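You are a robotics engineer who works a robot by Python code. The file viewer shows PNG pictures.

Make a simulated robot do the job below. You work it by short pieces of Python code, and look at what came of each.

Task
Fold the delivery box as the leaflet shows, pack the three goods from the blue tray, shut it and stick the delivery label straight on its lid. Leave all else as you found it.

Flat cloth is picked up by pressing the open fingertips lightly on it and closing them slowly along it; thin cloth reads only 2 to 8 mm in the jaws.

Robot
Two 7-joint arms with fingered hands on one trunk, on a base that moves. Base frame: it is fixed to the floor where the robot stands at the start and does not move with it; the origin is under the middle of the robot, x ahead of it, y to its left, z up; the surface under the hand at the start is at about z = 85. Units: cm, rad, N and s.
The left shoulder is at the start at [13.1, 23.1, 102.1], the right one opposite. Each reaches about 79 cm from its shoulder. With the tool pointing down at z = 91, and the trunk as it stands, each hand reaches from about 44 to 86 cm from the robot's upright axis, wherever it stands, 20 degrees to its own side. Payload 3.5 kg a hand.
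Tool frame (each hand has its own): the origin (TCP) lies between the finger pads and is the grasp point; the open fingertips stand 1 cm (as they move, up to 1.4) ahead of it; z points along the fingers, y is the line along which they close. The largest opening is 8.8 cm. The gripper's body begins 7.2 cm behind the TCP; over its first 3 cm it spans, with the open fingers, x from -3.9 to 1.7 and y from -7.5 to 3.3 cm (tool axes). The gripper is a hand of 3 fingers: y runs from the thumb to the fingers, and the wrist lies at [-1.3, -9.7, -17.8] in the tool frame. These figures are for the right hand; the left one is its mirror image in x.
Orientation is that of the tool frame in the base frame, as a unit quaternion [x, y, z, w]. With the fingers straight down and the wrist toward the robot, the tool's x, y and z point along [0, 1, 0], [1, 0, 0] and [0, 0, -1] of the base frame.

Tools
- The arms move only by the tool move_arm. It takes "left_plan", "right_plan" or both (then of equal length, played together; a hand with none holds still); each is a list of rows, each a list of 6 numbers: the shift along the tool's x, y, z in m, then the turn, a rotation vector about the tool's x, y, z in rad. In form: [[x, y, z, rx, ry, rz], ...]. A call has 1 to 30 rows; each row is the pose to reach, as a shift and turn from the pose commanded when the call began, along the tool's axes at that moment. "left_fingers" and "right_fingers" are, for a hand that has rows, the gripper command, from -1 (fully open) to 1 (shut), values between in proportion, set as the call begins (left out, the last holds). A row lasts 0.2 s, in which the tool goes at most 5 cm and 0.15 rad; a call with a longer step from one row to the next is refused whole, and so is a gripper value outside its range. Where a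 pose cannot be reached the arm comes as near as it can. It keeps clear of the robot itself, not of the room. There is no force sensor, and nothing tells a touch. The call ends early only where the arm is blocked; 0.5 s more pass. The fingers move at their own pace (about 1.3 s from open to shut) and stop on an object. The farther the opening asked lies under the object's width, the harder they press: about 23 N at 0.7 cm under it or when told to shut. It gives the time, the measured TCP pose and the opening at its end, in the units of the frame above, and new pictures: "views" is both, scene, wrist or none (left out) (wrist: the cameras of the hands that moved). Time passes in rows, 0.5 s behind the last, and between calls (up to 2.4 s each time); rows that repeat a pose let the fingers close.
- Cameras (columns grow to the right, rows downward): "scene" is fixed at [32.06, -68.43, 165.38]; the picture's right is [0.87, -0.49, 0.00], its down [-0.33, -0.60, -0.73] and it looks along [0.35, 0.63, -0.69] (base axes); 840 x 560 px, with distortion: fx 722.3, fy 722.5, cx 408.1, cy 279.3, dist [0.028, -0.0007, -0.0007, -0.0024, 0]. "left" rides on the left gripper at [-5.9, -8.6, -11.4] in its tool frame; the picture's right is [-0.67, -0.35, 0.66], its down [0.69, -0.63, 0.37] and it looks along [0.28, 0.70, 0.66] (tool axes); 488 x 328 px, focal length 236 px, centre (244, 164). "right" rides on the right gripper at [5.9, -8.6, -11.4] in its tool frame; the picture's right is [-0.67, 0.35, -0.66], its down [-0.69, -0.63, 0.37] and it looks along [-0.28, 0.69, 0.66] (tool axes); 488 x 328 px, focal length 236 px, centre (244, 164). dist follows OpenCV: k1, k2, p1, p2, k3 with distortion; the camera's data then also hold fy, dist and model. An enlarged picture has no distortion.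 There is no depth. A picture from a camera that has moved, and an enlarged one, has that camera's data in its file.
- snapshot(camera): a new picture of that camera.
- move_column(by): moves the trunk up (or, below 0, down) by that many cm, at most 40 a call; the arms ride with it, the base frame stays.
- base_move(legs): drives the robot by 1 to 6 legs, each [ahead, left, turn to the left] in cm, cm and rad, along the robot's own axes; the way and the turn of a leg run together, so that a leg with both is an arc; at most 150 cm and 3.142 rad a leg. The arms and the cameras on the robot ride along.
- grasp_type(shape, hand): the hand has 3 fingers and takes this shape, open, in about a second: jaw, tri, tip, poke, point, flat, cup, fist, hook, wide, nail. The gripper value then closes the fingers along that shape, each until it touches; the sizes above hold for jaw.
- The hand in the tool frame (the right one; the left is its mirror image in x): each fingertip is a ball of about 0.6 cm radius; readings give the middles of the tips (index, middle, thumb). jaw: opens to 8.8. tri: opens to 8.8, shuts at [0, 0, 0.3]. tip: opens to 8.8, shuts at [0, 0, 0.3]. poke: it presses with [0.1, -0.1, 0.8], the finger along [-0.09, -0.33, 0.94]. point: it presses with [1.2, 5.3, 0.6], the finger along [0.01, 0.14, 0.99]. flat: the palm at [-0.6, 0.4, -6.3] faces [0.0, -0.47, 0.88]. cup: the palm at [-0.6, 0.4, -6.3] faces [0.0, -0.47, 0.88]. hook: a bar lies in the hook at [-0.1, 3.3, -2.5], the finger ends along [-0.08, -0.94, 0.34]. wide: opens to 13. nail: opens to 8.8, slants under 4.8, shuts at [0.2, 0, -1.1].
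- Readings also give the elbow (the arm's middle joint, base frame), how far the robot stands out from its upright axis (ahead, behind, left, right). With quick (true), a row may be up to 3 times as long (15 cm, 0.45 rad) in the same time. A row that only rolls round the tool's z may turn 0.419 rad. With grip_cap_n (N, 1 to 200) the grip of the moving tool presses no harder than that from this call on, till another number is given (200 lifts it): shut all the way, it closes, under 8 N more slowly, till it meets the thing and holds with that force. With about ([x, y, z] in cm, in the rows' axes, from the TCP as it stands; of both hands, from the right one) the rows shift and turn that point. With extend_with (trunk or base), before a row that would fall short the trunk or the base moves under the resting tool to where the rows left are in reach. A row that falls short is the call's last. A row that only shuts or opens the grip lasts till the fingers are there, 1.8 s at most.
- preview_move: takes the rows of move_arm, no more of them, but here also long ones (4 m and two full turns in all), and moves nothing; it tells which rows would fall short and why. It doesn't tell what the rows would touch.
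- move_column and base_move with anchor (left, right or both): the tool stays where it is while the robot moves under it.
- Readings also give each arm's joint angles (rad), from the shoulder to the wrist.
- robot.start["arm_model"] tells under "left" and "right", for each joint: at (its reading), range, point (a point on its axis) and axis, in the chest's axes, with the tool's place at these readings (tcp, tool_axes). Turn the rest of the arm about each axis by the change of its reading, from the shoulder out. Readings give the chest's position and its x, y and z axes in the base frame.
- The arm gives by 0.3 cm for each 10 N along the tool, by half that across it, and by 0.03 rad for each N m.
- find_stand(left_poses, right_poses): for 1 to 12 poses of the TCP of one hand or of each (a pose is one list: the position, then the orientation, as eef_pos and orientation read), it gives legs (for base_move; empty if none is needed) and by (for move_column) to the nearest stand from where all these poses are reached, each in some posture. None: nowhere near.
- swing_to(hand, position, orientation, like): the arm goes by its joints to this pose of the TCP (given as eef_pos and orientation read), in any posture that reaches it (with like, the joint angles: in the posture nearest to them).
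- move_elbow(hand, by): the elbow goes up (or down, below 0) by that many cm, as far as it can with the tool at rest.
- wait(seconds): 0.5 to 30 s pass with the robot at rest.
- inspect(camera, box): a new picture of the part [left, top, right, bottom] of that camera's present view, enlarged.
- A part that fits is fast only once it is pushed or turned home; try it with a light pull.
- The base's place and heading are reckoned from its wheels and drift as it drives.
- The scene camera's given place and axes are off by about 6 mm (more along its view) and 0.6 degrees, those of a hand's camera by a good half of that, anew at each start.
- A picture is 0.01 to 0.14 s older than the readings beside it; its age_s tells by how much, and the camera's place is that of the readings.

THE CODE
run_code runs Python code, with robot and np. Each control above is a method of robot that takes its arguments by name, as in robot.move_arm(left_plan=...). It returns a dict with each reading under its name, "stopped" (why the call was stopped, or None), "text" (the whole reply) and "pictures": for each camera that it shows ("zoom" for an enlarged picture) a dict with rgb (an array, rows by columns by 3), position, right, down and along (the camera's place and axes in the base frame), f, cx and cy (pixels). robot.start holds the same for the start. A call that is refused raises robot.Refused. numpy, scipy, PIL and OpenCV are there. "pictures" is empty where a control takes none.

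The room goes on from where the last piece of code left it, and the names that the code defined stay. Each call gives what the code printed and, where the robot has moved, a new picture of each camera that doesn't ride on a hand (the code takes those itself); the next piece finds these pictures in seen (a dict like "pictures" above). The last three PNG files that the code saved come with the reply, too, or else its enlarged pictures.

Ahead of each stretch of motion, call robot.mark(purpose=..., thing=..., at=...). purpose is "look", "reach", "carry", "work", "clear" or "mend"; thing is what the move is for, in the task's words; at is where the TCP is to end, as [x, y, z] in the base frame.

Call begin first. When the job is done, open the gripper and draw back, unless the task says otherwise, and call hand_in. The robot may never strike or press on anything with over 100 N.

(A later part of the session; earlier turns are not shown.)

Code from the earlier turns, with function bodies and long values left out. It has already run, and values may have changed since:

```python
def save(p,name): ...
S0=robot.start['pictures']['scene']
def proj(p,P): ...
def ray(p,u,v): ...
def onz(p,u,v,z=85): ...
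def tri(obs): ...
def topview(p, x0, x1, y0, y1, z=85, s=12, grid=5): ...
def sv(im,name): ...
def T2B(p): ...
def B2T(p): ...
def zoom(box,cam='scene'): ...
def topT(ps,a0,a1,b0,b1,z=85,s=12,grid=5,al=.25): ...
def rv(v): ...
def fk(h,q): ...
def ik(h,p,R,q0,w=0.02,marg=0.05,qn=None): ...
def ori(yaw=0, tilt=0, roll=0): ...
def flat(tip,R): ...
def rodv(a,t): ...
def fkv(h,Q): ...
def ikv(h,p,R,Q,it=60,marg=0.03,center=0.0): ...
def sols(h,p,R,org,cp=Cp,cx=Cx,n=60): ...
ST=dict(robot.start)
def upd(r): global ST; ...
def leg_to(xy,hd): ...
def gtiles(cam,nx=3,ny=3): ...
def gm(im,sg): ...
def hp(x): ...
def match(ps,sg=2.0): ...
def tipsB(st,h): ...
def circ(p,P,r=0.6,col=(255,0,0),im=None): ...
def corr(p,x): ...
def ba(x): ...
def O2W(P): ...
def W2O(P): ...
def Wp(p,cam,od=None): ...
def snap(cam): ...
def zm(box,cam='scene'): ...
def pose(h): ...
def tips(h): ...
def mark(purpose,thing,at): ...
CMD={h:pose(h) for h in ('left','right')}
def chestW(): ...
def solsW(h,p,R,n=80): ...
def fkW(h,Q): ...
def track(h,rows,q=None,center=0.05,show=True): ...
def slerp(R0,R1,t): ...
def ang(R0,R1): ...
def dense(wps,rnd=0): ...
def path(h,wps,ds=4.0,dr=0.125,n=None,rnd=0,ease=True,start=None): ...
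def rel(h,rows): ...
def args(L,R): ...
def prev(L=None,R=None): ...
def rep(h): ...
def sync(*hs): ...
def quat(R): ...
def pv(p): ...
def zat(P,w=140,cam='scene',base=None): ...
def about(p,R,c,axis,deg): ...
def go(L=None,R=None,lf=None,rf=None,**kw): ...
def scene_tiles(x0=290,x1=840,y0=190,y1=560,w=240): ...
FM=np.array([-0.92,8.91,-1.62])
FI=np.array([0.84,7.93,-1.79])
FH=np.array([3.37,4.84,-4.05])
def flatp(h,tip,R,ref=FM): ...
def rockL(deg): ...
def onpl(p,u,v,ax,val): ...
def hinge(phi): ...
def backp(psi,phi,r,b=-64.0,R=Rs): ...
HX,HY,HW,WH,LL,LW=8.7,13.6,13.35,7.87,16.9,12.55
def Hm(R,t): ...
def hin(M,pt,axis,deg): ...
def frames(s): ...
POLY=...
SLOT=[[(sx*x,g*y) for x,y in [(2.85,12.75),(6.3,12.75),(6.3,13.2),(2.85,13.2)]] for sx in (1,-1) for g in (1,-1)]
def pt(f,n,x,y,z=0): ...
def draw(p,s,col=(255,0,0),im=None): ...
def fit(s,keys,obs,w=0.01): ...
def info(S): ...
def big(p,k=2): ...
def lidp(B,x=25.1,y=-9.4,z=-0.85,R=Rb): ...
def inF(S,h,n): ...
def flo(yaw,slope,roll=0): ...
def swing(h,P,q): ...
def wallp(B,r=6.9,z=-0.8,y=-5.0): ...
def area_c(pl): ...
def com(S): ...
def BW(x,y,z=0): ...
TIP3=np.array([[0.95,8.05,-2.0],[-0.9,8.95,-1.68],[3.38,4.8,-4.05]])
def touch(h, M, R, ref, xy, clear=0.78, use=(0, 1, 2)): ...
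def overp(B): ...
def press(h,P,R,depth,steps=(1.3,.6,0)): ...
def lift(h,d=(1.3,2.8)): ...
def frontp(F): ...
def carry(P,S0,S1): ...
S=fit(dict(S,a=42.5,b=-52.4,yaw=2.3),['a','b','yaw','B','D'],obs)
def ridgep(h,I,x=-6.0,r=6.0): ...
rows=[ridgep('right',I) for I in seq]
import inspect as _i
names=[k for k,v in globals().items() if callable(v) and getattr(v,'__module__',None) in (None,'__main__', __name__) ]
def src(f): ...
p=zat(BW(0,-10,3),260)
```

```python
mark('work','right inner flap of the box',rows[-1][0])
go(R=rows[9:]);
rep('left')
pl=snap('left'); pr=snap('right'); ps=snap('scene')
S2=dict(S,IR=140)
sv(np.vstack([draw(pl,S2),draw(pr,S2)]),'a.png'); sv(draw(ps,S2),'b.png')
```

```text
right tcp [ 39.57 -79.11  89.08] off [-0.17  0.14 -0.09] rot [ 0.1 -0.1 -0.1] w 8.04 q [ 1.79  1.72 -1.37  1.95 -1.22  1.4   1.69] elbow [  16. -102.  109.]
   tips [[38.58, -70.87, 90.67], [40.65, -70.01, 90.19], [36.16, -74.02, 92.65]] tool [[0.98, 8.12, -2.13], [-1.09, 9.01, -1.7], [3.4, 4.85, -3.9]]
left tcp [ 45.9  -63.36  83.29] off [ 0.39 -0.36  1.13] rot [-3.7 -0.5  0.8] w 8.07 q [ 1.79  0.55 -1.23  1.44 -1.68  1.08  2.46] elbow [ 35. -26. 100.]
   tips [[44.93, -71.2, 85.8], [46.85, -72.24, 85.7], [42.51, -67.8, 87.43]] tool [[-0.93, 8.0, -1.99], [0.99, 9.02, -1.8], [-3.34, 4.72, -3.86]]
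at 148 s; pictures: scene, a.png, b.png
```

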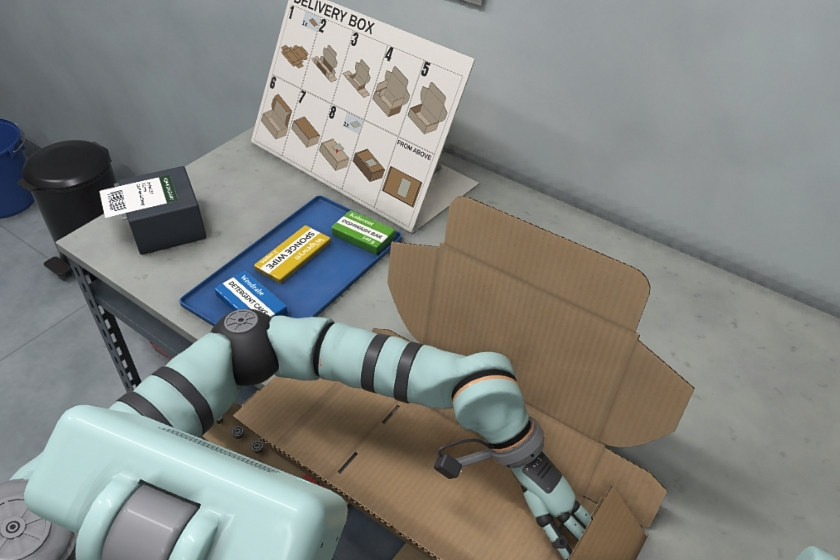

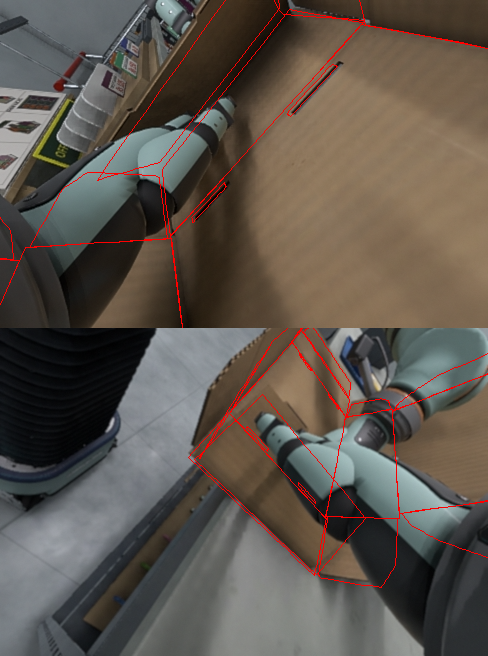

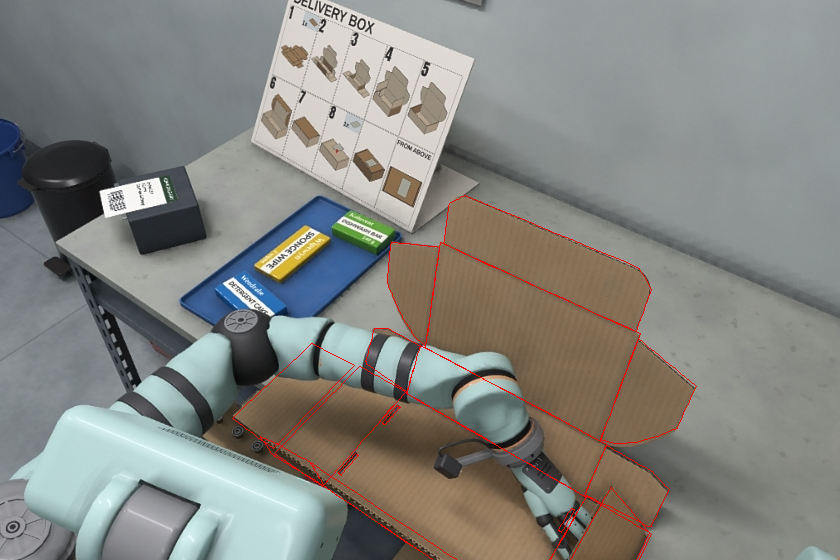

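```python
r2=[ridgep('right',I) for I in (130,112,92,72,58)]
e=r2[-1]; r2.append((e[0]+[0,-1.0,0.3],e[1]))
mark('clear','right inner flap of the box',r2[-1][0])
go(R=r2);
pl=snap('left'); pr=snap('right'); ps=snap('scene')
S2=dict(S,IR=75)
sv(np.vstack([draw(pl,S2),draw(pr,S2)]),'a.png'); z=zat(BW(6,-20,4),260); sv(draw(z,S2),'b.png')
```

```text
right tcp [ 37.78 -88.03  87.05] off [-0.26 -0.14  0.01] rot [-0.2 -0.3 -0.2] w 8.04 q [ 1.57  1.92 -1.44  1.78 -0.84  1.42  1.15] elbow [  10. -104.  109.]
   tips [[37.33, -80.43, 90.72], [39.27, -79.69, 90.37], [34.66, -83.8, 91.8]] tool [[0.98, 8.12, -2.13], [-0.89, 8.91, -1.61], [3.4, 4.85, -3.9]]
at 150 s; pictures: scene, a.png, b.png
```

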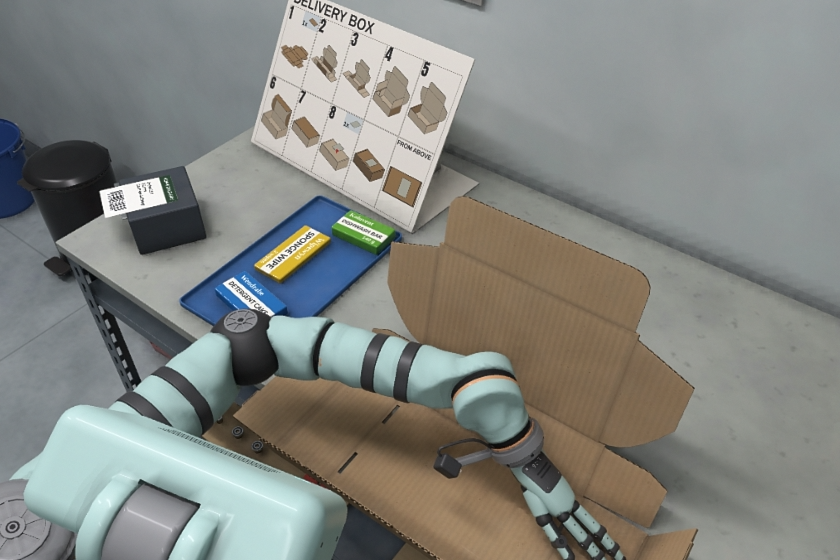

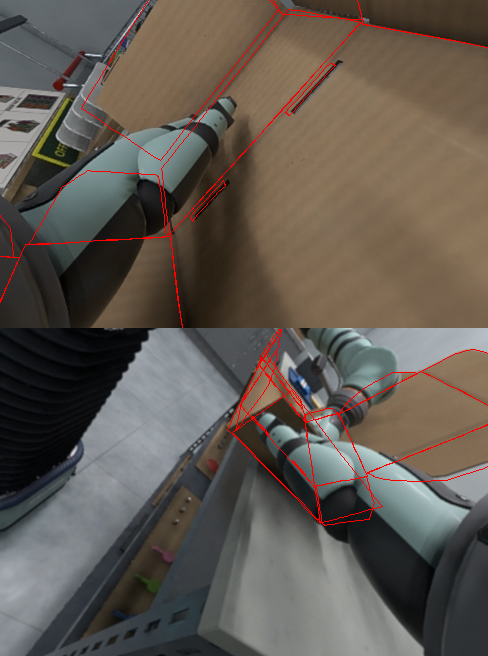

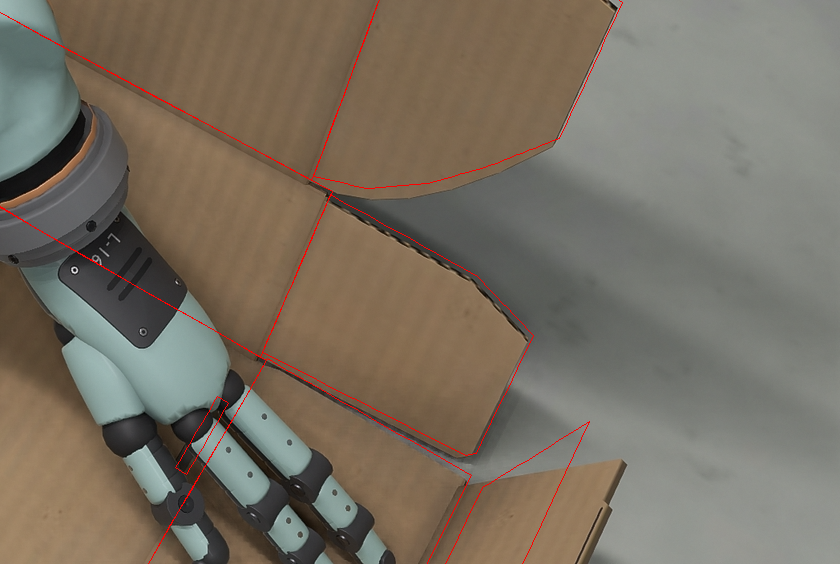

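```python
print(POLY); print(SLOT)
for I in (55,60,65,70):
    f=frames(dict(S,IR=I)); print(I, proj(z,pt(f,'IR',8.35,-30)), proj(pl,pt(f,'IR',-8.35,-30)))
print(inF(dict(S,IR=62),'right','IR'))
```

```text
{'base': [(-8.7, -13.6), (-8.7, 13.6), (8.7, 13.6), (8.7, -13.6)], 'F': [(-8.7, -13.35), (-8.7, 13.35), (-16.57, 13.35), (-16.57, -13.35)], 'B': [(8.7, -13.35), (8.7, 13.35), (16.57, 13.35), (16.57, -13.35)], 'D': [(16.57, -12.55), (16.57, 12.55), (33.47, 12.55), (33.47, -12.55)], 'T': [(33.47, -12.1), (33.47, 12.1), (39.07, 12.1), (40.87, 10.3), (40.87, -10.3), (39.07, -12.1)], 'FL': [(-8.95, 13.35), (-8.95, 21.2), (-9.25, 21.5), (-14.8, 21.5), (-16.0, 19.0), (-16.4, 13.35)], 'BL': [(8.95, 13.35), (8.95, 21.2), (9.25, 21.5), (14.8, 21.5), (16.0, 19.0), (16.4, 13.35)], 'DL': [(16.8, 12.55), (17.5, 14.4), (19.2, 16.3), (21.3, 17.9), (23.9, 19.55), (30.3, 19.55), (32.8, 12.55)], 'SL': [(-8.8, 13.6), (-8.8, 21.65), (8.8, 21.65), (8.8, 13.6)], 'IL': [(-8.35, 22.3), (-8.05, 30), (8.05, 30), (8.35, 22.3)], 'FR': [(-8.95, -13.35), (-8.95, -21.2), (-9.25, -21.5), (-14.8, -21.5), (-16.0, -19.0), (-16.4, -13.35)], 'BR': [(8.95, -13.35), (8.95, -21.2), (9.25, -21.5), (14.8, -21.5), (16.0, -19.0), (16.4, -13.35)], 'DR': [(16.8, -12.55), (17.5, -14.4), (19.2, -16.3), (21.3, -17.9), (23.9, -19.55), (30.3, -19.55), (32.8, -12.55)], 'SR': [(-8.8, -13.6), (-8.8, -21.65), (8.8, -21.65), (8.8, -13.6)], 'IR': [(-8.35, -22.3), (-8.05, -30), (8.05, -30), (8.35, -22.3)]}
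[[(2.85, 12.75), (6.3, 12.75), (6.3, 13.2), (2.85, 13.2)], [(2.85, -12.75), (6.3, -12.75), (6.3, -13.2), (2.85, -13.2)], [(-2.85, 12.75), (-6.3, 12.75), (-6.3, 13.2), (-2.85, 13.2)], [(-2.85, -12.75), (-6.3, -12.75), (-6.3, -13.2), (-2.85, -13.2)]]
55 [655.072 473.279] [205.85  -59.725]
60 [641.228 458.235] [203.455 -65.881]
65 [626.051 443.437] [201.52  -71.871]
70 [609.684 429.021] [200.12  -77.615]
[[ -6.16 -29.56  -2.55]
 [ -4.21 -28.94  -2.13]
 [ -8.97 -32.05  -4.92]]
at 150 s; pictures: none, as the robot has not moved
```

```python
S['IR']=64
def earp(h,n,th,yaw=90,slope=55,r=6.3,z=5.0,S_=None,extra=0):
    s=dict(S_ or S); s[n]=th; M=frames(s)[n]; g=1 if n[1]=='L' else -1; k=1 if n[0]=='B' else -1
    # panel point at radius r whose height is z
    z0=(M@np.array([k*8.7,g*(HW+r),0,1]))[2]-s['z']; dz=M[2,0]*k; zh=(z-z0)/dz
    R=flo(-g*yaw+s['yaw'],slope)
    m=np.array([1 if h=='right' else -1,1,1]); T=(TIP3*m)@R.T; nn=M[:3,2]
    d=T[:2]@nn; w=np.exp((d-d.max())/0.25); w/=w.sum(); c=w@T[:2]
    p=(M@np.array([k*(8.7+zh),g*(HW+r),0,1.]))[:3]-c
    dd=max((p+T[i]-M[:3,3])@nn for i in (0,1)); return p-nn*(dd+0.78+extra),R
def tipsAt(h,P,n='base',s=None):
    m=np.array([1 if h=='right' else -1,1,1]); T=P[0]+(TIP3*m)@P[1].T
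    return np.round((np.linalg.inv(frames(s or S)[n])@np.c_[T,np.ones(3)].T).T[:,:3],1)
ths=[-5,5,20,40,60,80,100,118,134,146,153]
yw=lambda t: np.interp(t,[0,60,150],[85,90,108])
er=[earp('right','FR',t,yw(t)) for t in ths]
for t,P in zip(ths,er): print(t,tipsAt('right',P).tolist(),'thumb in ear',tipsAt('right',P,'FR',dict(S,FR=t))[2])
st=earp('right','FR',-5,85,extra=1.0)
w1=flatp('right',BW(-10.5,-27.5,7.5),flo(87,42))
ap=path('right',[w1,st],rnd=3)
track('right',ap+er,show=3);
RL=flo(-90+S['yaw'],28)
hold=press('left',BW(3.5,-1.0),RL,1.4)
up=lift('left',(1.3,3.0))
mid=path('left',[(hold[0][0]+[0,0,1.6],RL)],start=up[-1])
Lr=up+mid+hold
track('left',Lr,show=3); print(len(Lr),len(ap))
```

```text
-5 [[-13.0, -20.1, 5.5], [-11.1, -19.6, 4.8], [-15.6, -21.8, 8.8]] thumb in ear [-18.8 -22.2  -4.1]
5 [[-11.9, -20.2, 5.5], [-10.0, -19.7, 4.8], [-14.4, -22.0, 8.8]] thumb in ear [-18.5 -21.6  -4.5]
20 [[-10.2, -20.1, 5.5], [-8.3, -19.5, 4.8], [-12.7, -21.9, 8.8]] thumb in ear [-18.2 -20.7  -4.9]
40 [[-8.1, -19.3, 5.6], [-6.2, -18.7, 4.9], [-10.6, -21.2, 8.9]] thumb in ear [-17.8 -19.4  -5. ]
60 [[-6.4, -17.8, 5.6], [-4.6, -17.2, 4.9], [-8.9, -19.8, 8.9]] thumb in ear [-17.4 -18.1  -4.7]
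80 [[-5.3, -16.0, 5.7], [-3.5, -15.2, 5.0], [-7.6, -18.1, 9.0]] thumb in ear [-17.2 -17.1  -4.2]
100 [[-4.9, -13.9, 5.7], [-3.2, -13.0, 5.0], [-7.0, -16.2, 9.0]] thumb in ear [-17.1 -16.3  -3.4]
118 [[-4.9, -11.8, 5.6], [-3.2, -10.8, 4.9], [-6.8, -14.3, 8.9]] thumb in ear [-17.  -16.2  -2.5]
134 [[-5.1, -9.9, 5.3], [-3.4, -8.8, 4.6], [-6.9, -12.4, 8.6]] thumb in ear [-16.8 -16.5  -1.8]
146 [[-5.7, -8.7, 5.2], [-4.1, -7.6, 4.5], [-7.4, -11.3, 8.5]] thumb in ear [-16.8 -16.7  -1.4]
153 [[-6.2, -8.2, 5.2], [-4.7, -7.0, 4.5], [-7.9, -10.8, 8.5]] thumb in ear [-16.8 -16.8  -1.1]
0 [ 1.59  1.93 -1.4   1.81 -0.93  1.44  1.23] err 0.00 elbow [   9. -104.  109.] wrist [  37. -100.  104.]
3 [ 1.66  2.05 -1.2   2.05 -1.32  1.65  1.52] err 0.00 elbow [   6. -104.  111.] wrist [ 33. -94. 112.]
6 [ 1.71  1.83 -1.03  2.32 -1.6   1.77  2.01] err 0.00 elbow [  12. -103.  110.] wrist [ 31. -82. 113.]
9 [ 1.72  1.71 -1.05  2.17 -1.68  1.84  1.93] err 0.00 elbow [  16. -102.  109.] wrist [ 35. -82. 113.]
12 [ 1.82  1.45 -1.13  1.97 -1.77  1.9   1.84] err 0.00 elbow [ 23. -99. 108.] wrist [ 41. -77. 113.]
15 [ 1.91  1.24 -1.2   1.89 -1.78  1.88  1.79] err 0.00 elbow [ 27. -94. 109.] wrist [ 42. -70. 113.]
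17 [ 1.94  1.2  -1.23  1.92 -1.75  1.86  1.81] err 0.00 elbow [ 28. -93. 109.] wrist [ 42. -68. 112.]
0 [ 1.83  0.52 -1.26  1.4  -1.66  1.14  2.42] err 0.00 elbow [ 35. -27. 101.] wrist [ 47. -53. 101.]
3 [ 1.81  0.72 -1.24  1.57 -1.63  1.17  2.42] err 0.00 elbow [ 34. -21. 102.] wrist [ 47. -47. 103.]
6 [ 1.71  1.05 -1.19  1.78 -1.54  1.18  2.3 ] err 0.00 elbow [ 30. -12. 103.] wrist [ 46. -36. 103.]
9 [ 1.66  1.08 -1.21  1.8  -1.54  1.14  2.28] err 0.00 elbow [ 30. -11. 102.] wrist [ 46. -35. 101.]
10 [ 1.65  1.08 -1.22  1.8  -1.54  1.13  2.28] err 0.00 elbow [ 30. -11. 101.] wrist [ 46. -35. 100.]
11 7
at 150 s; pictures: none, as the robot has not moved
```

```python
w1=flatp('right',BW(-12.0,-27.5,7.0),flo(87,42))
ap=path('right',[w1,st],rnd=3,n=11)
mark('reach','front right ear of the box',st[0])
go(L=Lr,R=ap);
pl=snap('left'); pr=snap('right')
sv(np.vstack([draw(pl,S),draw(pr,S)]),'a.png')
```

```text
left tcp [ 44.63 -44.26  83.28] off [-0.09  0.09  0.57] rot [-2.1 -0.3 -0.1] w 0.0 q [ 1.61  1.09 -1.15  1.83 -1.56  1.14  2.28] elbow [ 29. -10. 101.]
   tips [[43.94, -52.46, 85.82], [45.82, -53.29, 85.57], [41.44, -48.95, 87.3]] tool [[-0.97, 8.26, -2.23], [0.87, 9.14, -1.94], [-3.34, 4.72, -3.86]]
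right tcp [ 29.65 -80.99  92.23] off [-0.14 -0.05 -0.12] rot [-0.3  0.2 -0.3] w 8.04 q [ 1.79  1.86 -1.11  2.33 -1.59  1.76  2.02] elbow [  11. -103.  111.]
   tips [[29.11, -72.76, 90.42], [31.03, -72.41, 89.58], [26.59, -74.72, 93.5]] tool [[0.98, 8.12, -2.13], [-0.92, 8.9, -1.6], [3.4, 4.85, -3.9]]
at 153 s; pictures: scene, a.png
```

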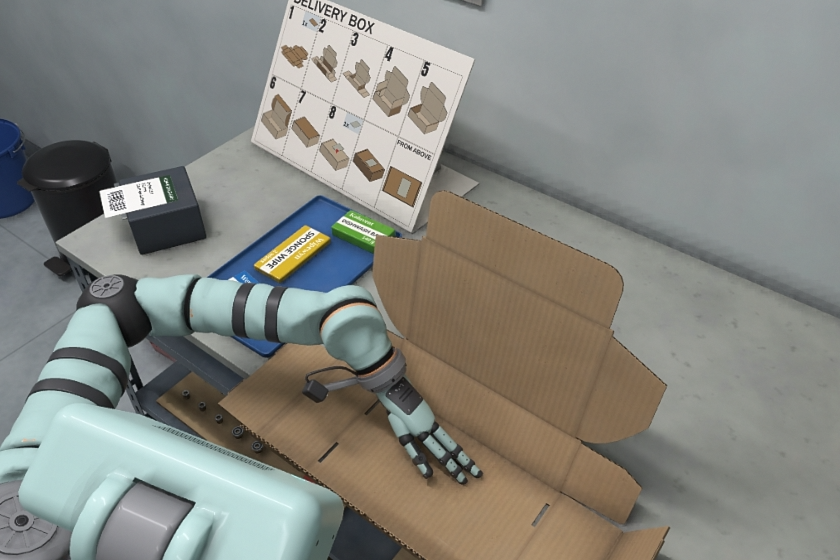

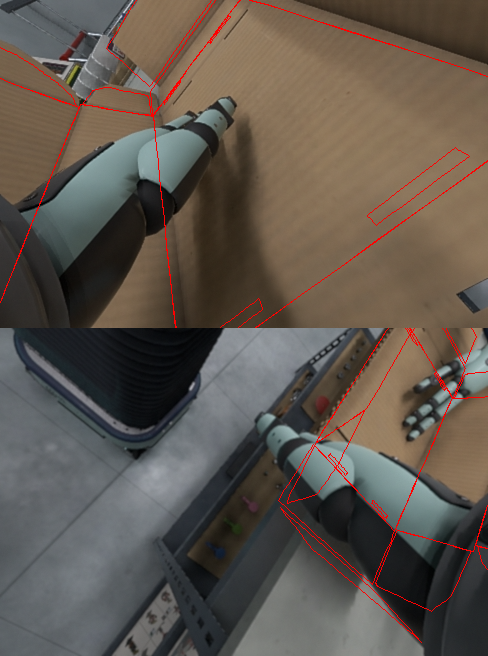

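```python
z1=zm([280,330,460,480]); z2=zm([500,410,700,560]); z3=zm([540,250,700,460]) 
save(z1,'a.png'); save(z2,'b.png'); save(big(pl) if False else snap('left'),'c.png')
print(z1['rgb'].shape,z2['rgb'].shape)
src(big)
```

```text
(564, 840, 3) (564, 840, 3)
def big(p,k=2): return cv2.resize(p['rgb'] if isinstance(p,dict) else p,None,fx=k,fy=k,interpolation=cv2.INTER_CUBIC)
at 153 s; pictures: a.png, b.png, c.png
```

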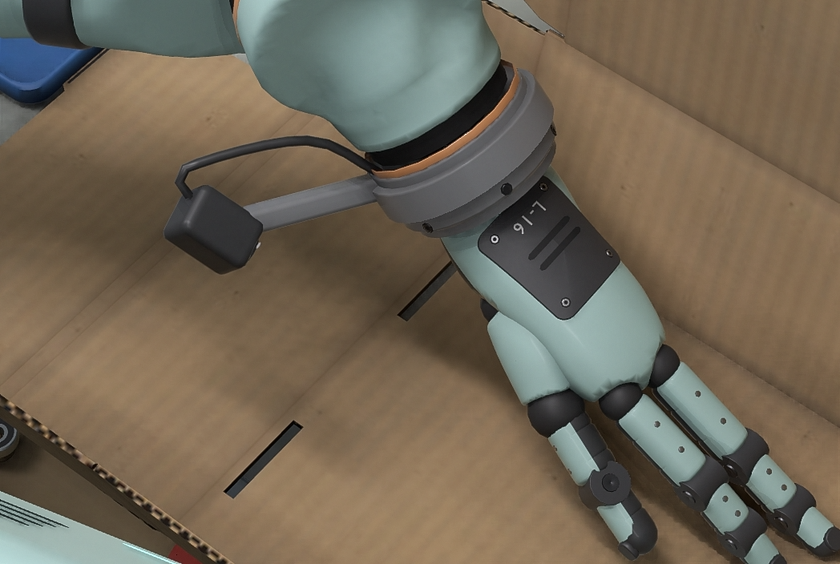

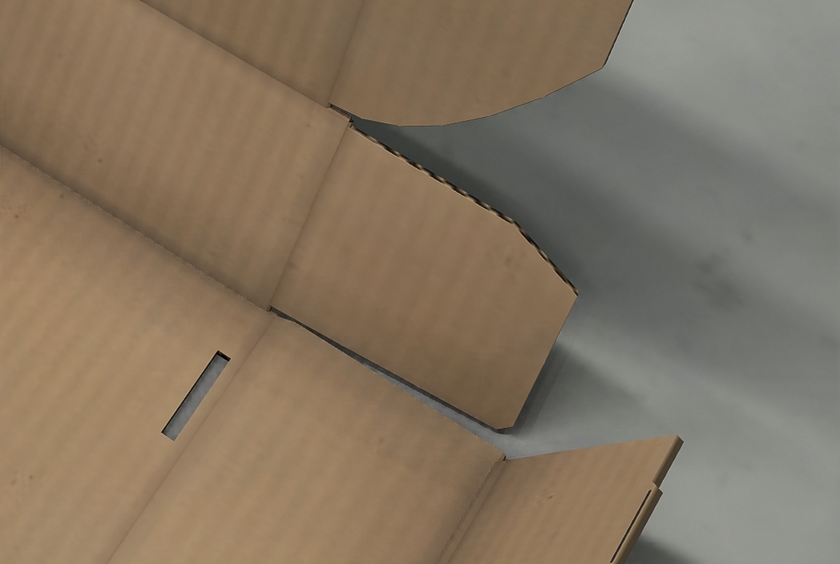

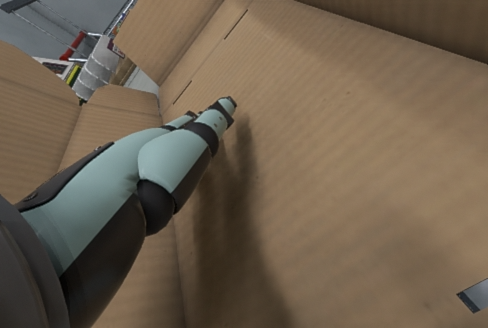

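```python
ps=snap('scene')
obs=[(z1,'base',-2.85,12.97,298,424),(z1,'base',-6.3,12.97,229,494),(z1,'base',2.85,12.97,403,317),
(z2,'base',6.3,-12.97,224,355),(z2,'base',2.85,-12.97,169,436),(z2,'BR',14.8,-21.5,577,294),(z2,'BR',16.0,-19,517,222),(z2,'BR',16.4,-13.35,350,124),(z2,'IR',8.05,-30,678,436),(z2,'DR',23.9,-19.55,604,67),(ps,'DL',30.3,19.55,374,237),(ps,'DR',30.3,-19.55,666,384)]
S=fit(S,['a','b','yaw','B','D','BR','IR'],obs)
print(com(S), 'left flap corners',pt(frames(S),'IL',8.05,30),pt(frames(S),'IL',-8.05,30))
pl=snap('left'); pr=snap('right')
sv(np.vstack([draw(pl,S),draw(pr,S)]),'a.png'); sv(draw(ps,S),'b.png')
z4=zm([200,290,360,400]); sv(draw(z4,S),'c.png')
info(S)
```

```text
{'a': 41.68, 'b': -49.36, 'yaw': -0.1, 'B': 67.26, 'D': 15.04, 'BR': -4.83, 'IR': 62.4} res mm [0.7 0.3 0.1 0.3 0.5 0.6 0.5 0.3 0.6 0.4 2.  2.3]
[ 45.992 -49.252  92.186] left flap corners [ 49.781 -19.371  85.17 ] [ 33.681 -19.342  85.17 ]
corner (-8.7, 13.6) [ 33.002 -35.74   85.17 ]
corner (-8.7, -13.6) [ 32.953 -62.94   85.17 ]
corner (8.7, 13.6) [ 50.402 -35.772  85.17 ]
corner (8.7, -13.6) [ 50.353 -62.972  85.17 ]
left in base [[2.27, -3.1, 0.65], [4.15, -3.92, 0.4], [-0.24, 0.41, 2.13]]
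right in base [[-12.52, -23.42, 5.25], [-10.6, -23.07, 4.41], [-15.04, -25.39, 8.33]]
right in B [[5.34, -23.42, 21.6], [5.31, -23.07, 19.51], [7.2, -25.39, 25.11]]
at 153 s; pictures: a.png, b.png, c.png
```

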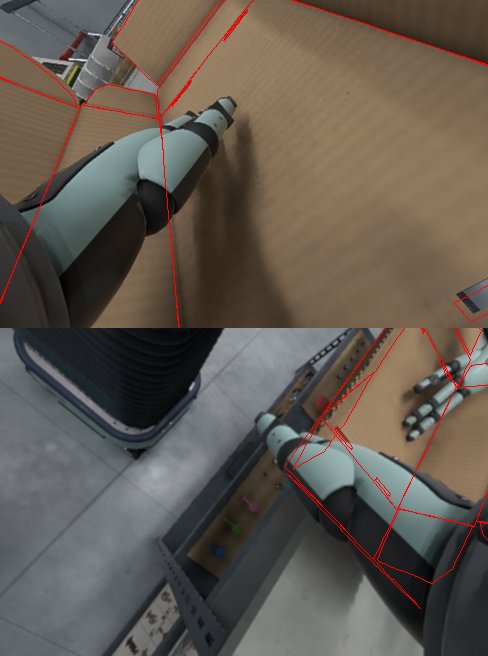

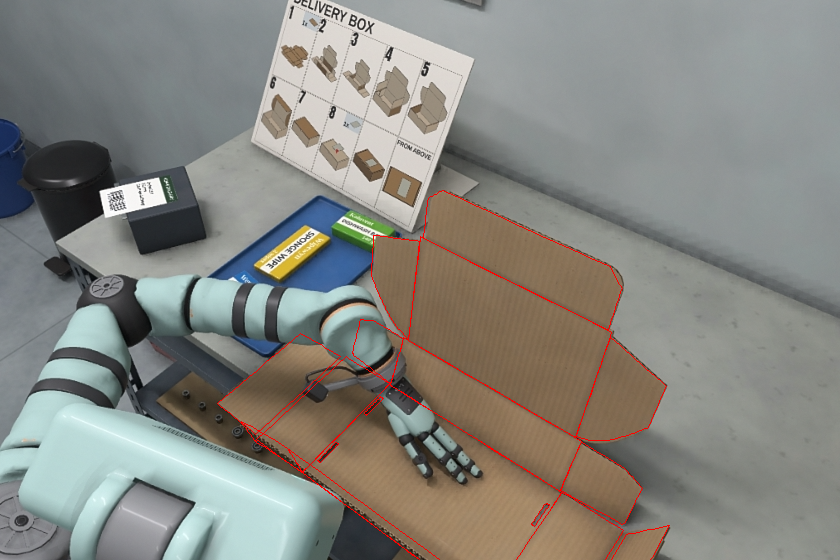

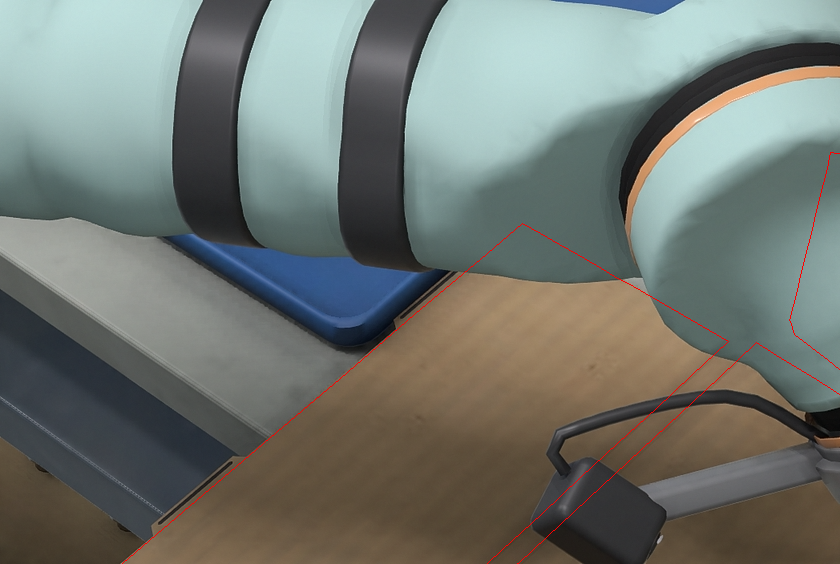

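```python
zl=zm([40,50,190,150],'left'); sv(draw(zl,S),'a.png')
z5=zm([160,180,420,360]); b0=Wp(S0,'scene')
tray=[(43,-18.7),(77,-18.7),(77,1),(43,1)]
im=snap('scene')['rgb']; sv(np.vstack([big(b0['rgb'][180:370,160:430],3),big(im[180:370,160:430],3)]),'b.png')
```

```text
at 153 s; pictures: a.png, b.png
```

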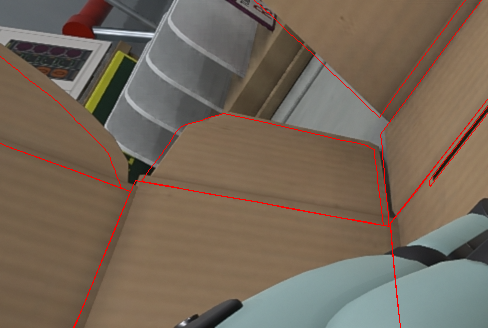

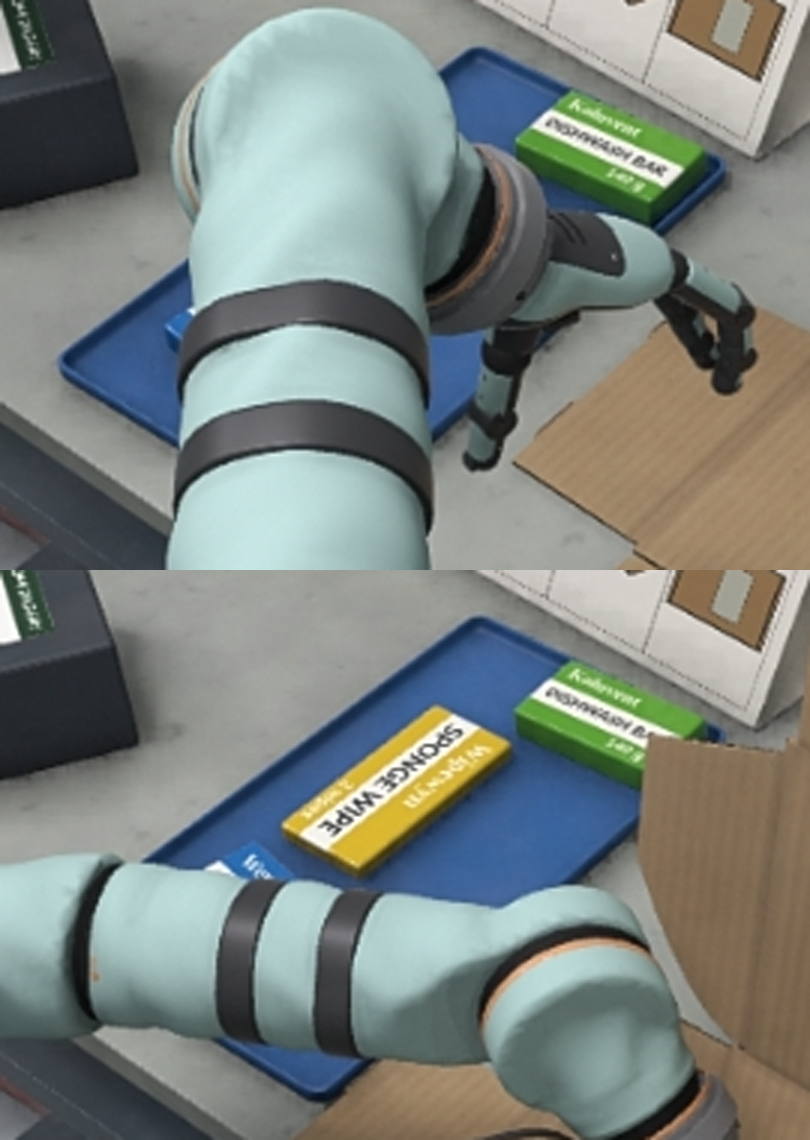

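```python
er=[earp('right','FR',t,yw(t)) for t in ths]
st=earp('right','FR',-5,85,extra=0.7)
w=(CMD['right'][0]+[-1.3,0.6,0.2],st[1])
rr=[w,((w[0]+st[0])/2+[-.2,0,0],st[1]),st]+er[1:7]
mark('work','front right ear of the box',er[-1][0])
go(R=rr);
pl=snap('left'); pr=snap('right'); S2=dict(S,FR=100)
sv(np.vstack([draw(pl,S2),draw(pr,S2)]),'a.png'); z=zm([400,420,610,560]); sv(draw(z,S2),'b.png')
```

```text
right tcp [ 38.76 -71.06  92.63] off [-0.05  0.07 -0.07] rot [-0.4  0.1 -0.2] w 8.04 q [ 1.88  1.32 -1.14  2.02 -1.77  1.87  2.  ] elbow [ 26. -96. 109.]
   tips [[36.68, -63.07, 90.8], [38.53, -62.57, 89.81], [34.57, -65.47, 93.88]] tool [[0.98, 8.12, -2.13], [-0.92, 8.79, -1.37], [3.4, 4.85, -3.9]]
at 155 s; pictures: scene, a.png, b.png
```

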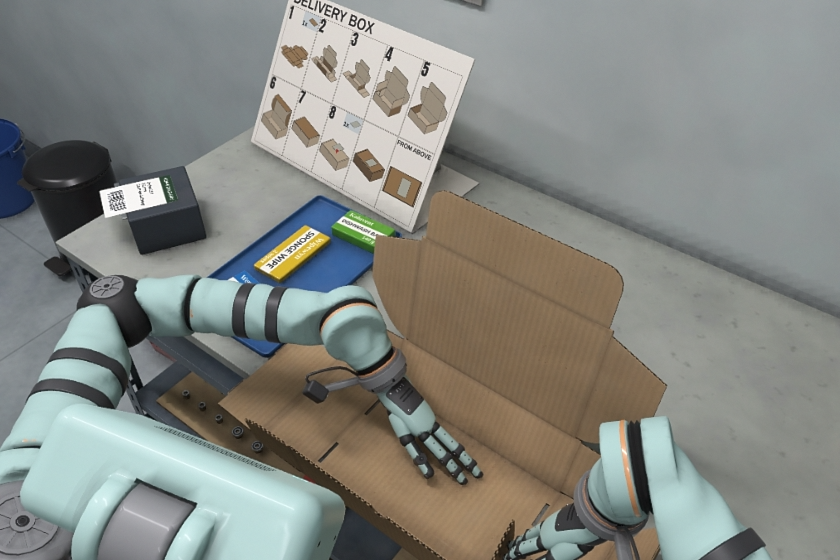

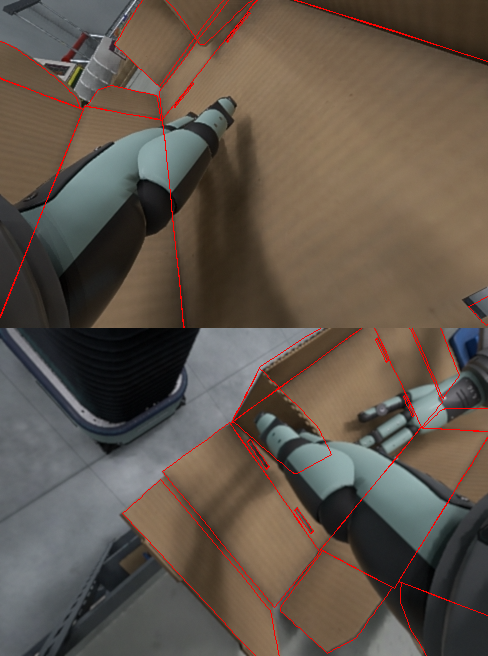

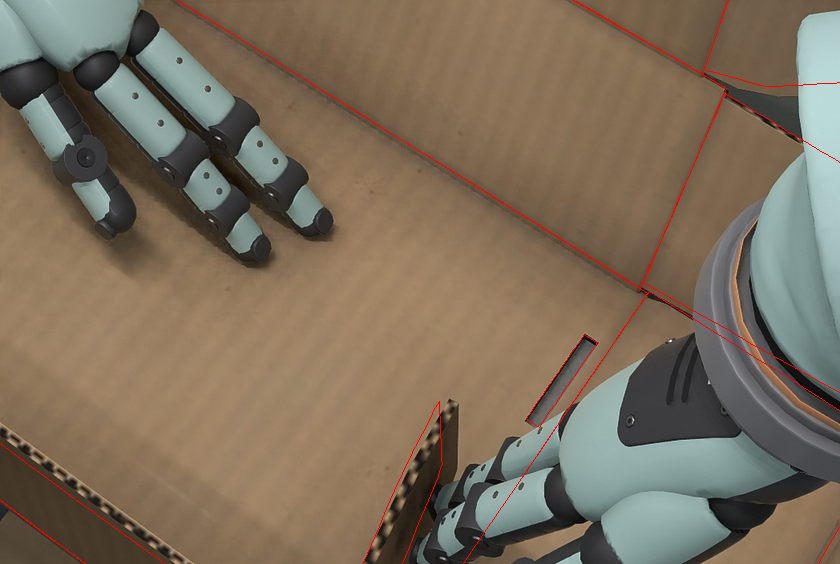

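```python
S['F']=80
er=[earp('right','FR',t,yw(t)) for t in (116,132,145,153,157)]
go(R=er)
pr=snap('right'); z=zm([400,420,610,560]); S2=dict(S,FR=157)
sv(draw(z,S2),'a.png')
bk=[earp('right','FR',t,yw(t)) for t in (145,122,98,76)]
e=flatp('right',BW(-2.0,-17.0,6.5),flo(92,55)); bk.append(e)
mark('clear','front right ear of the box',e[0])
go(R=bk)
pl=snap('left'); pr=snap('right'); S2=dict(S,FR=82)
sv(np.vstack([draw(pl,S2),draw(pr,S2)]),'b.png'); z=zm([400,420,610,560]); sv(draw(z,S2),'c.png')
```

```text
right tcp [ 38.47 -64.83  92.18] off [-0.18 -0.17 -0.  ] rot [-0.3 -0.3 -0.1] w 8.04 q [ 1.96  1.14 -1.19  1.98 -1.76  1.85  1.99] elbow [ 30. -91. 109.]
   tips [[35.15, -57.45, 90.29], [36.79, -56.46, 89.43], [33.36, -60.06, 93.41]] tool [[0.91, 8.01, -2.01], [-0.95, 8.8, -1.44], [3.4, 4.85, -3.9]]
right tcp [ 38.93 -75.13  94.2 ] off [-0.1  -0.07 -0.06] rot [ 0.1 -0.1 -0.1] w 8.04 q [ 1.92  1.46 -1.16  1.99 -1.74  1.91  1.95] elbow [ 23. -98. 110.]
   tips [[37.69, -66.97, 92.49], [39.6, -66.39, 91.58], [35.33, -69.16, 95.49]] tool [[0.97, 8.09, -2.17], [-0.95, 8.96, -1.58], [3.4, 4.85, -3.9]]
at 158 s; pictures: scene, a.png, b.png, c.png
```

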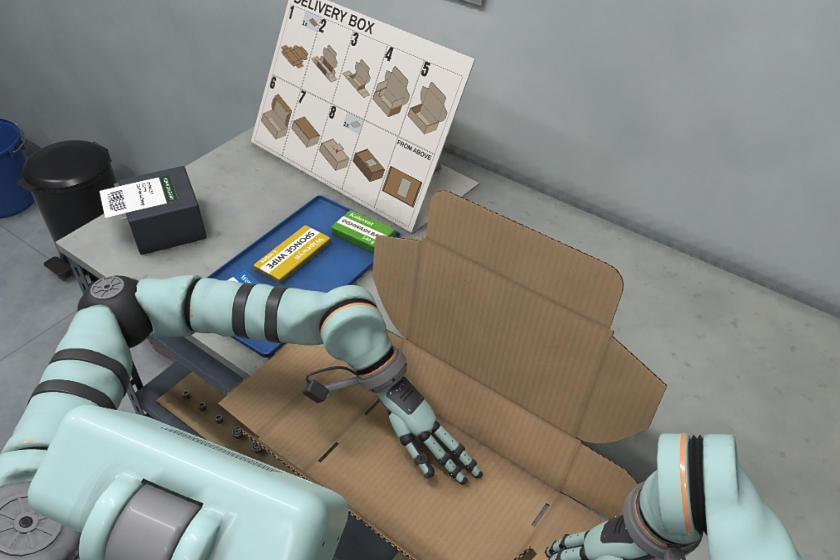

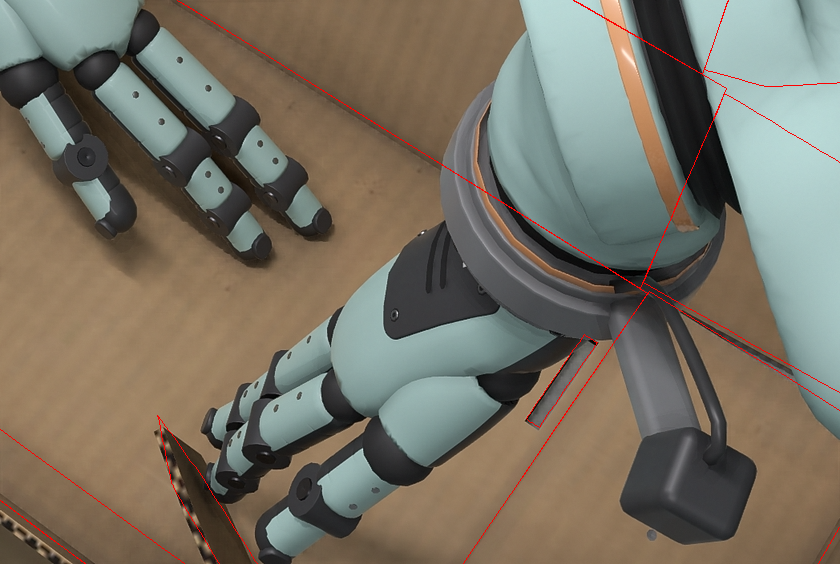

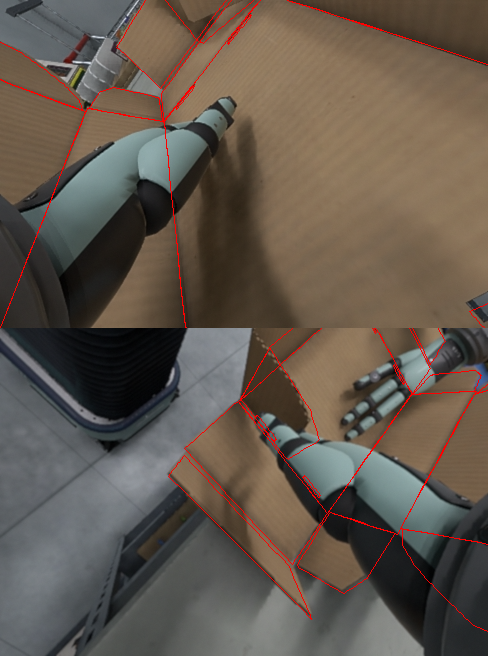

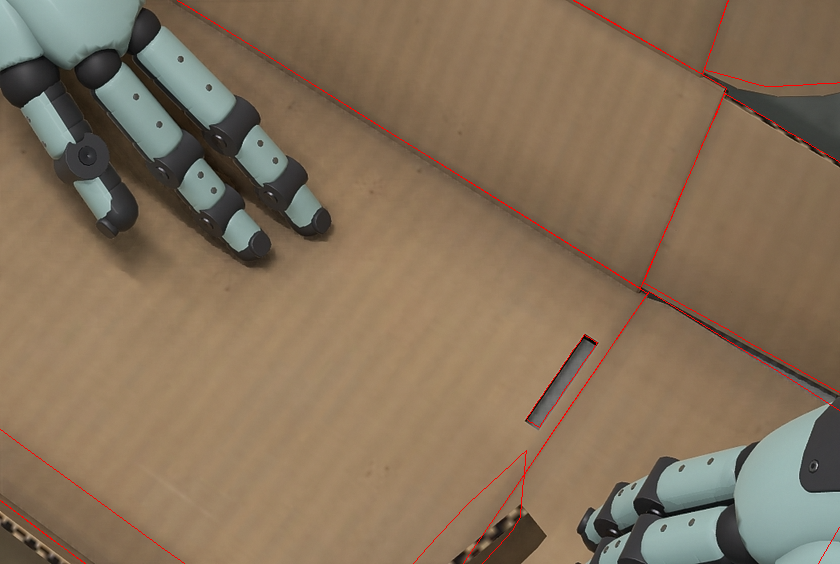

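```python
S=fit(S,['F','FR'],[(z,'FR',-14.8,-21.5,521,508),(z,'FR',-9.25,-21.5,545,537)])
ywb=lambda t: np.interp(t,[0,60,150],[82,88,88])
st=earp('right','BR',-5,82,extra=1.4)
ths=[-2,12,30,50,70,88,102]
er=[earp('right','BR',t,ywb(t),extra=np.interp(t,[0,60],[.5,0])) for t in ths]
print(tipsAt('right',st))
for t,P in zip(ths,er): print(t,tipsAt('right',P).tolist(),'thumb in ear',tipsAt('right',P,'BR',dict(S,BR=t))[2])
w1=flatp('right',BW(4,-20.5,9.8),flo(88,55)); w2=flatp('right',BW(15.2,-22.0,9.3),flo(82,55))
ap=path('right',[w1,w2,st],rnd=2.5)
for P in ap: print(tipsAt('right',P).tolist())
track('right',ap+er,show=3);
mark('reach','back right ear of the box',st[0])
go(R=ap)
pl=snap('left'); pr=snap('right')
sv(np.vstack([draw(pl,S),draw(pr,S)]),'b.png')
```

```text
{'F': 66.47, 'FR': 74.82} res mm [0.9 0.9]
[[ 13.4 -19.4   4.2]
 [ 15.3 -19.    3.5]
 [ 10.7 -21.    7.5]]
-2 [[12.2, -19.6, 4.5], [14.1, -19.2, 3.8], [9.5, -21.2, 7.8]] thumb in ear [ 16.2 -21.1   2.5]
12 [[10.4, -19.8, 4.6], [12.4, -19.3, 3.9], [7.8, -21.4, 7.9]] thumb in ear [ 15.6 -22.1   2.1]
30 [[8.2, -19.3, 4.7], [10.1, -18.8, 4.0], [5.6, -21.1, 8.0]] thumb in ear [ 14.8 -23.    1.3]
50 [[6.0, -18.1, 4.8], [7.9, -17.5, 4.1], [3.5, -19.9, 8.1]] thumb in ear [ 14.2 -23.7   0. ]
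70 [[3.9, -16.5, 5.2], [5.8, -15.9, 4.5], [1.4, -18.4, 8.5]] thumb in ear [ 13.7 -24.4  -1.3]
88 [[2.3, -14.9, 5.6], [4.2, -14.3, 4.9], [-0.2, -16.8, 8.9]] thumb in ear [ 13.5 -25.1  -3.1]
102 [[2.1, -13.4, 5.7], [4.0, -12.8, 5.1], [-0.4, -15.3, 9.0]] thumb in ear [ 13.5 -24.6  -4.4]
[[-1.9, -18.7, 8.3], [-0.1, -18.1, 7.6], [-4.3, -20.7, 11.6]]
[[1.3, -20.5, 9.9], [3.2, -19.9, 9.3], [-1.2, -22.4, 13.2]]
[[5.3, -21.4, 10.4], [7.2, -20.9, 9.7], [2.7, -23.2, 13.7]]
[[9.4, -21.9, 10.2], [11.3, -21.4, 9.5], [6.8, -23.6, 13.5]]
[[13.0, -21.8, 9.0], [15.0, -21.4, 8.3], [10.4, -23.4, 12.3]]
[[13.4, -20.1, 5.5], [15.3, -19.7, 4.8], [10.7, -21.7, 8.8]]
[[13.4, -19.4, 4.2], [15.3, -19.0, 3.5], [10.7, -21.0, 7.5]]
0 [ 1.95  1.43 -1.21  1.87 -1.76  1.95  1.87] err 0.00 elbow [ 23. -98. 110.] wrist [ 42. -77. 116.]
3 [ 2.07  1.22 -1.39  1.32 -1.84  2.03  1.59] err 0.00 elbow [ 27. -93. 111.] wrist [ 52. -80. 117.]
6 [ 1.98  1.09 -1.42  1.2  -1.8   1.86  1.68] err 0.00 elbow [ 30. -90. 108.] wrist [ 56. -78. 111.]
9 [ 1.99  1.23 -1.41  1.48 -1.76  1.83  1.78] err 0.00 elbow [ 28. -94. 109.] wrist [ 51. -78. 112.]
12 [ 2.02  1.27 -1.37  1.74 -1.73  1.8   1.98] err 0.00 elbow [ 27. -94. 110.] wrist [ 46. -73. 113.]
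13 [ 2.03  1.24 -1.36  1.75 -1.73  1.79  2.02] err 0.00 elbow [ 27. -94. 110.] wrist [ 46. -72. 113.]
right tcp [ 54.9  -76.79  91.21] off [0.06 0.16 0.02] rot [-0.2  0.3 -0.1] w 0.0 q [ 1.92  1.09 -1.3   1.23 -1.91  1.94  1.68] elbow [ 31. -91. 107.]
   tips [[55.12, -68.43, 89.46], [57.06, -68.32, 88.52], [52.41, -70.28, 92.49]] tool [[0.96, 8.19, -2.23], [-0.95, 8.96, -1.58], [3.4, 4.85, -3.9]]
at 160 s; pictures: scene, b.png
```

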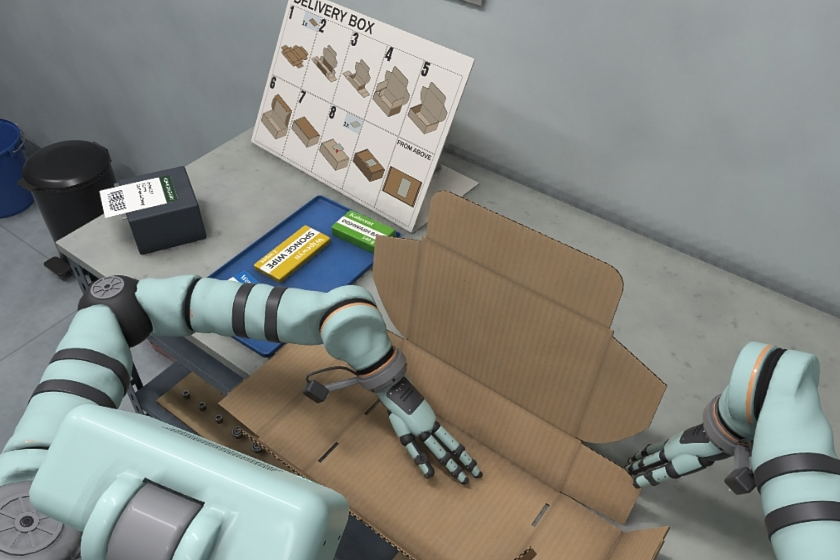

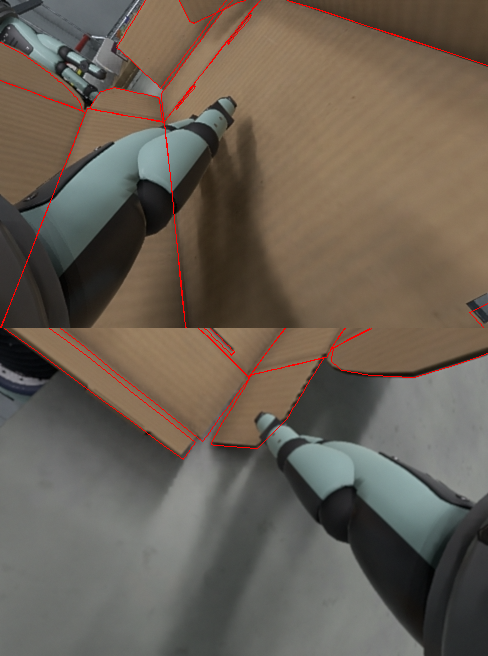

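```python
z=zm([330,440,570,560]); sv(draw(z,S),'a.png'); z=zm([200,380,410,520]); sv(draw(z,S),'b.png')
```

```text
at 160 s; pictures: a.png, b.png
```

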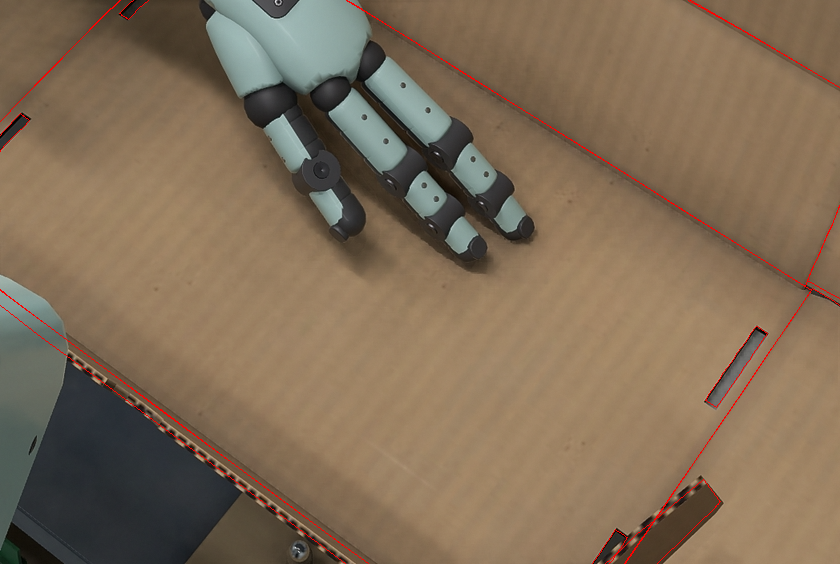

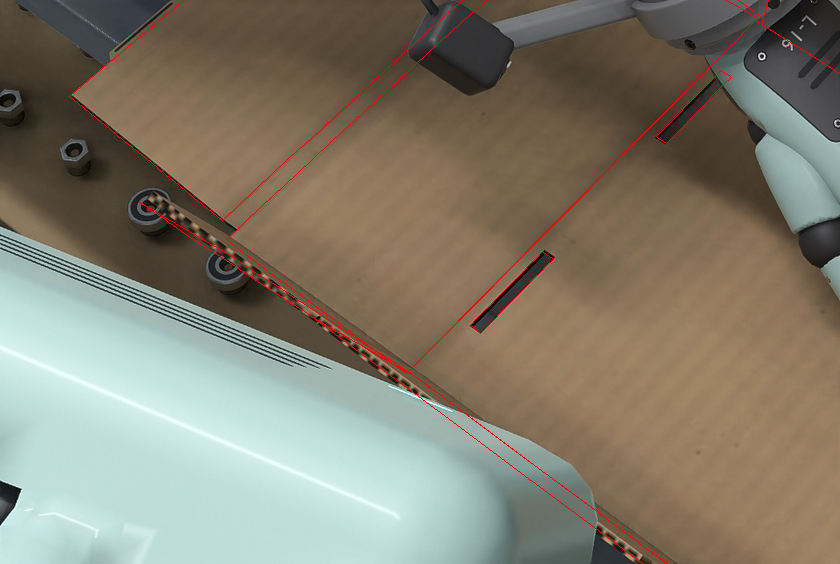

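```python
mark('work','back right ear of the box',earp('right','BR',157,88)[0])
go(R=er)
pl=snap('left'); pr=snap('right'); S2=dict(S,BR=102); ps=snap('scene')
sv(np.vstack([draw(pl,S2),draw(pr,S2)]),'a.png'); z=zm([440,400,680,560]); sv(draw(z,S2),'b.png')
```

```text
right tcp [ 44.34 -70.85  92.66] off [-0.09  0.03 -0.11] rot [-0.4 -0.2 -0.3] w 8.04 q [ 1.89  1.22 -1.18  1.77 -1.86  1.9   2.02] elbow [ 28. -94. 108.]
   tips [[43.62, -62.71, 90.82], [45.54, -62.39, 90.03], [41.2, -64.61, 93.89]] tool [[1.06, 8.04, -2.08], [-0.84, 8.76, -1.56], [3.4, 4.85, -3.9]]
at 162 s; pictures: scene, a.png, b.png
```

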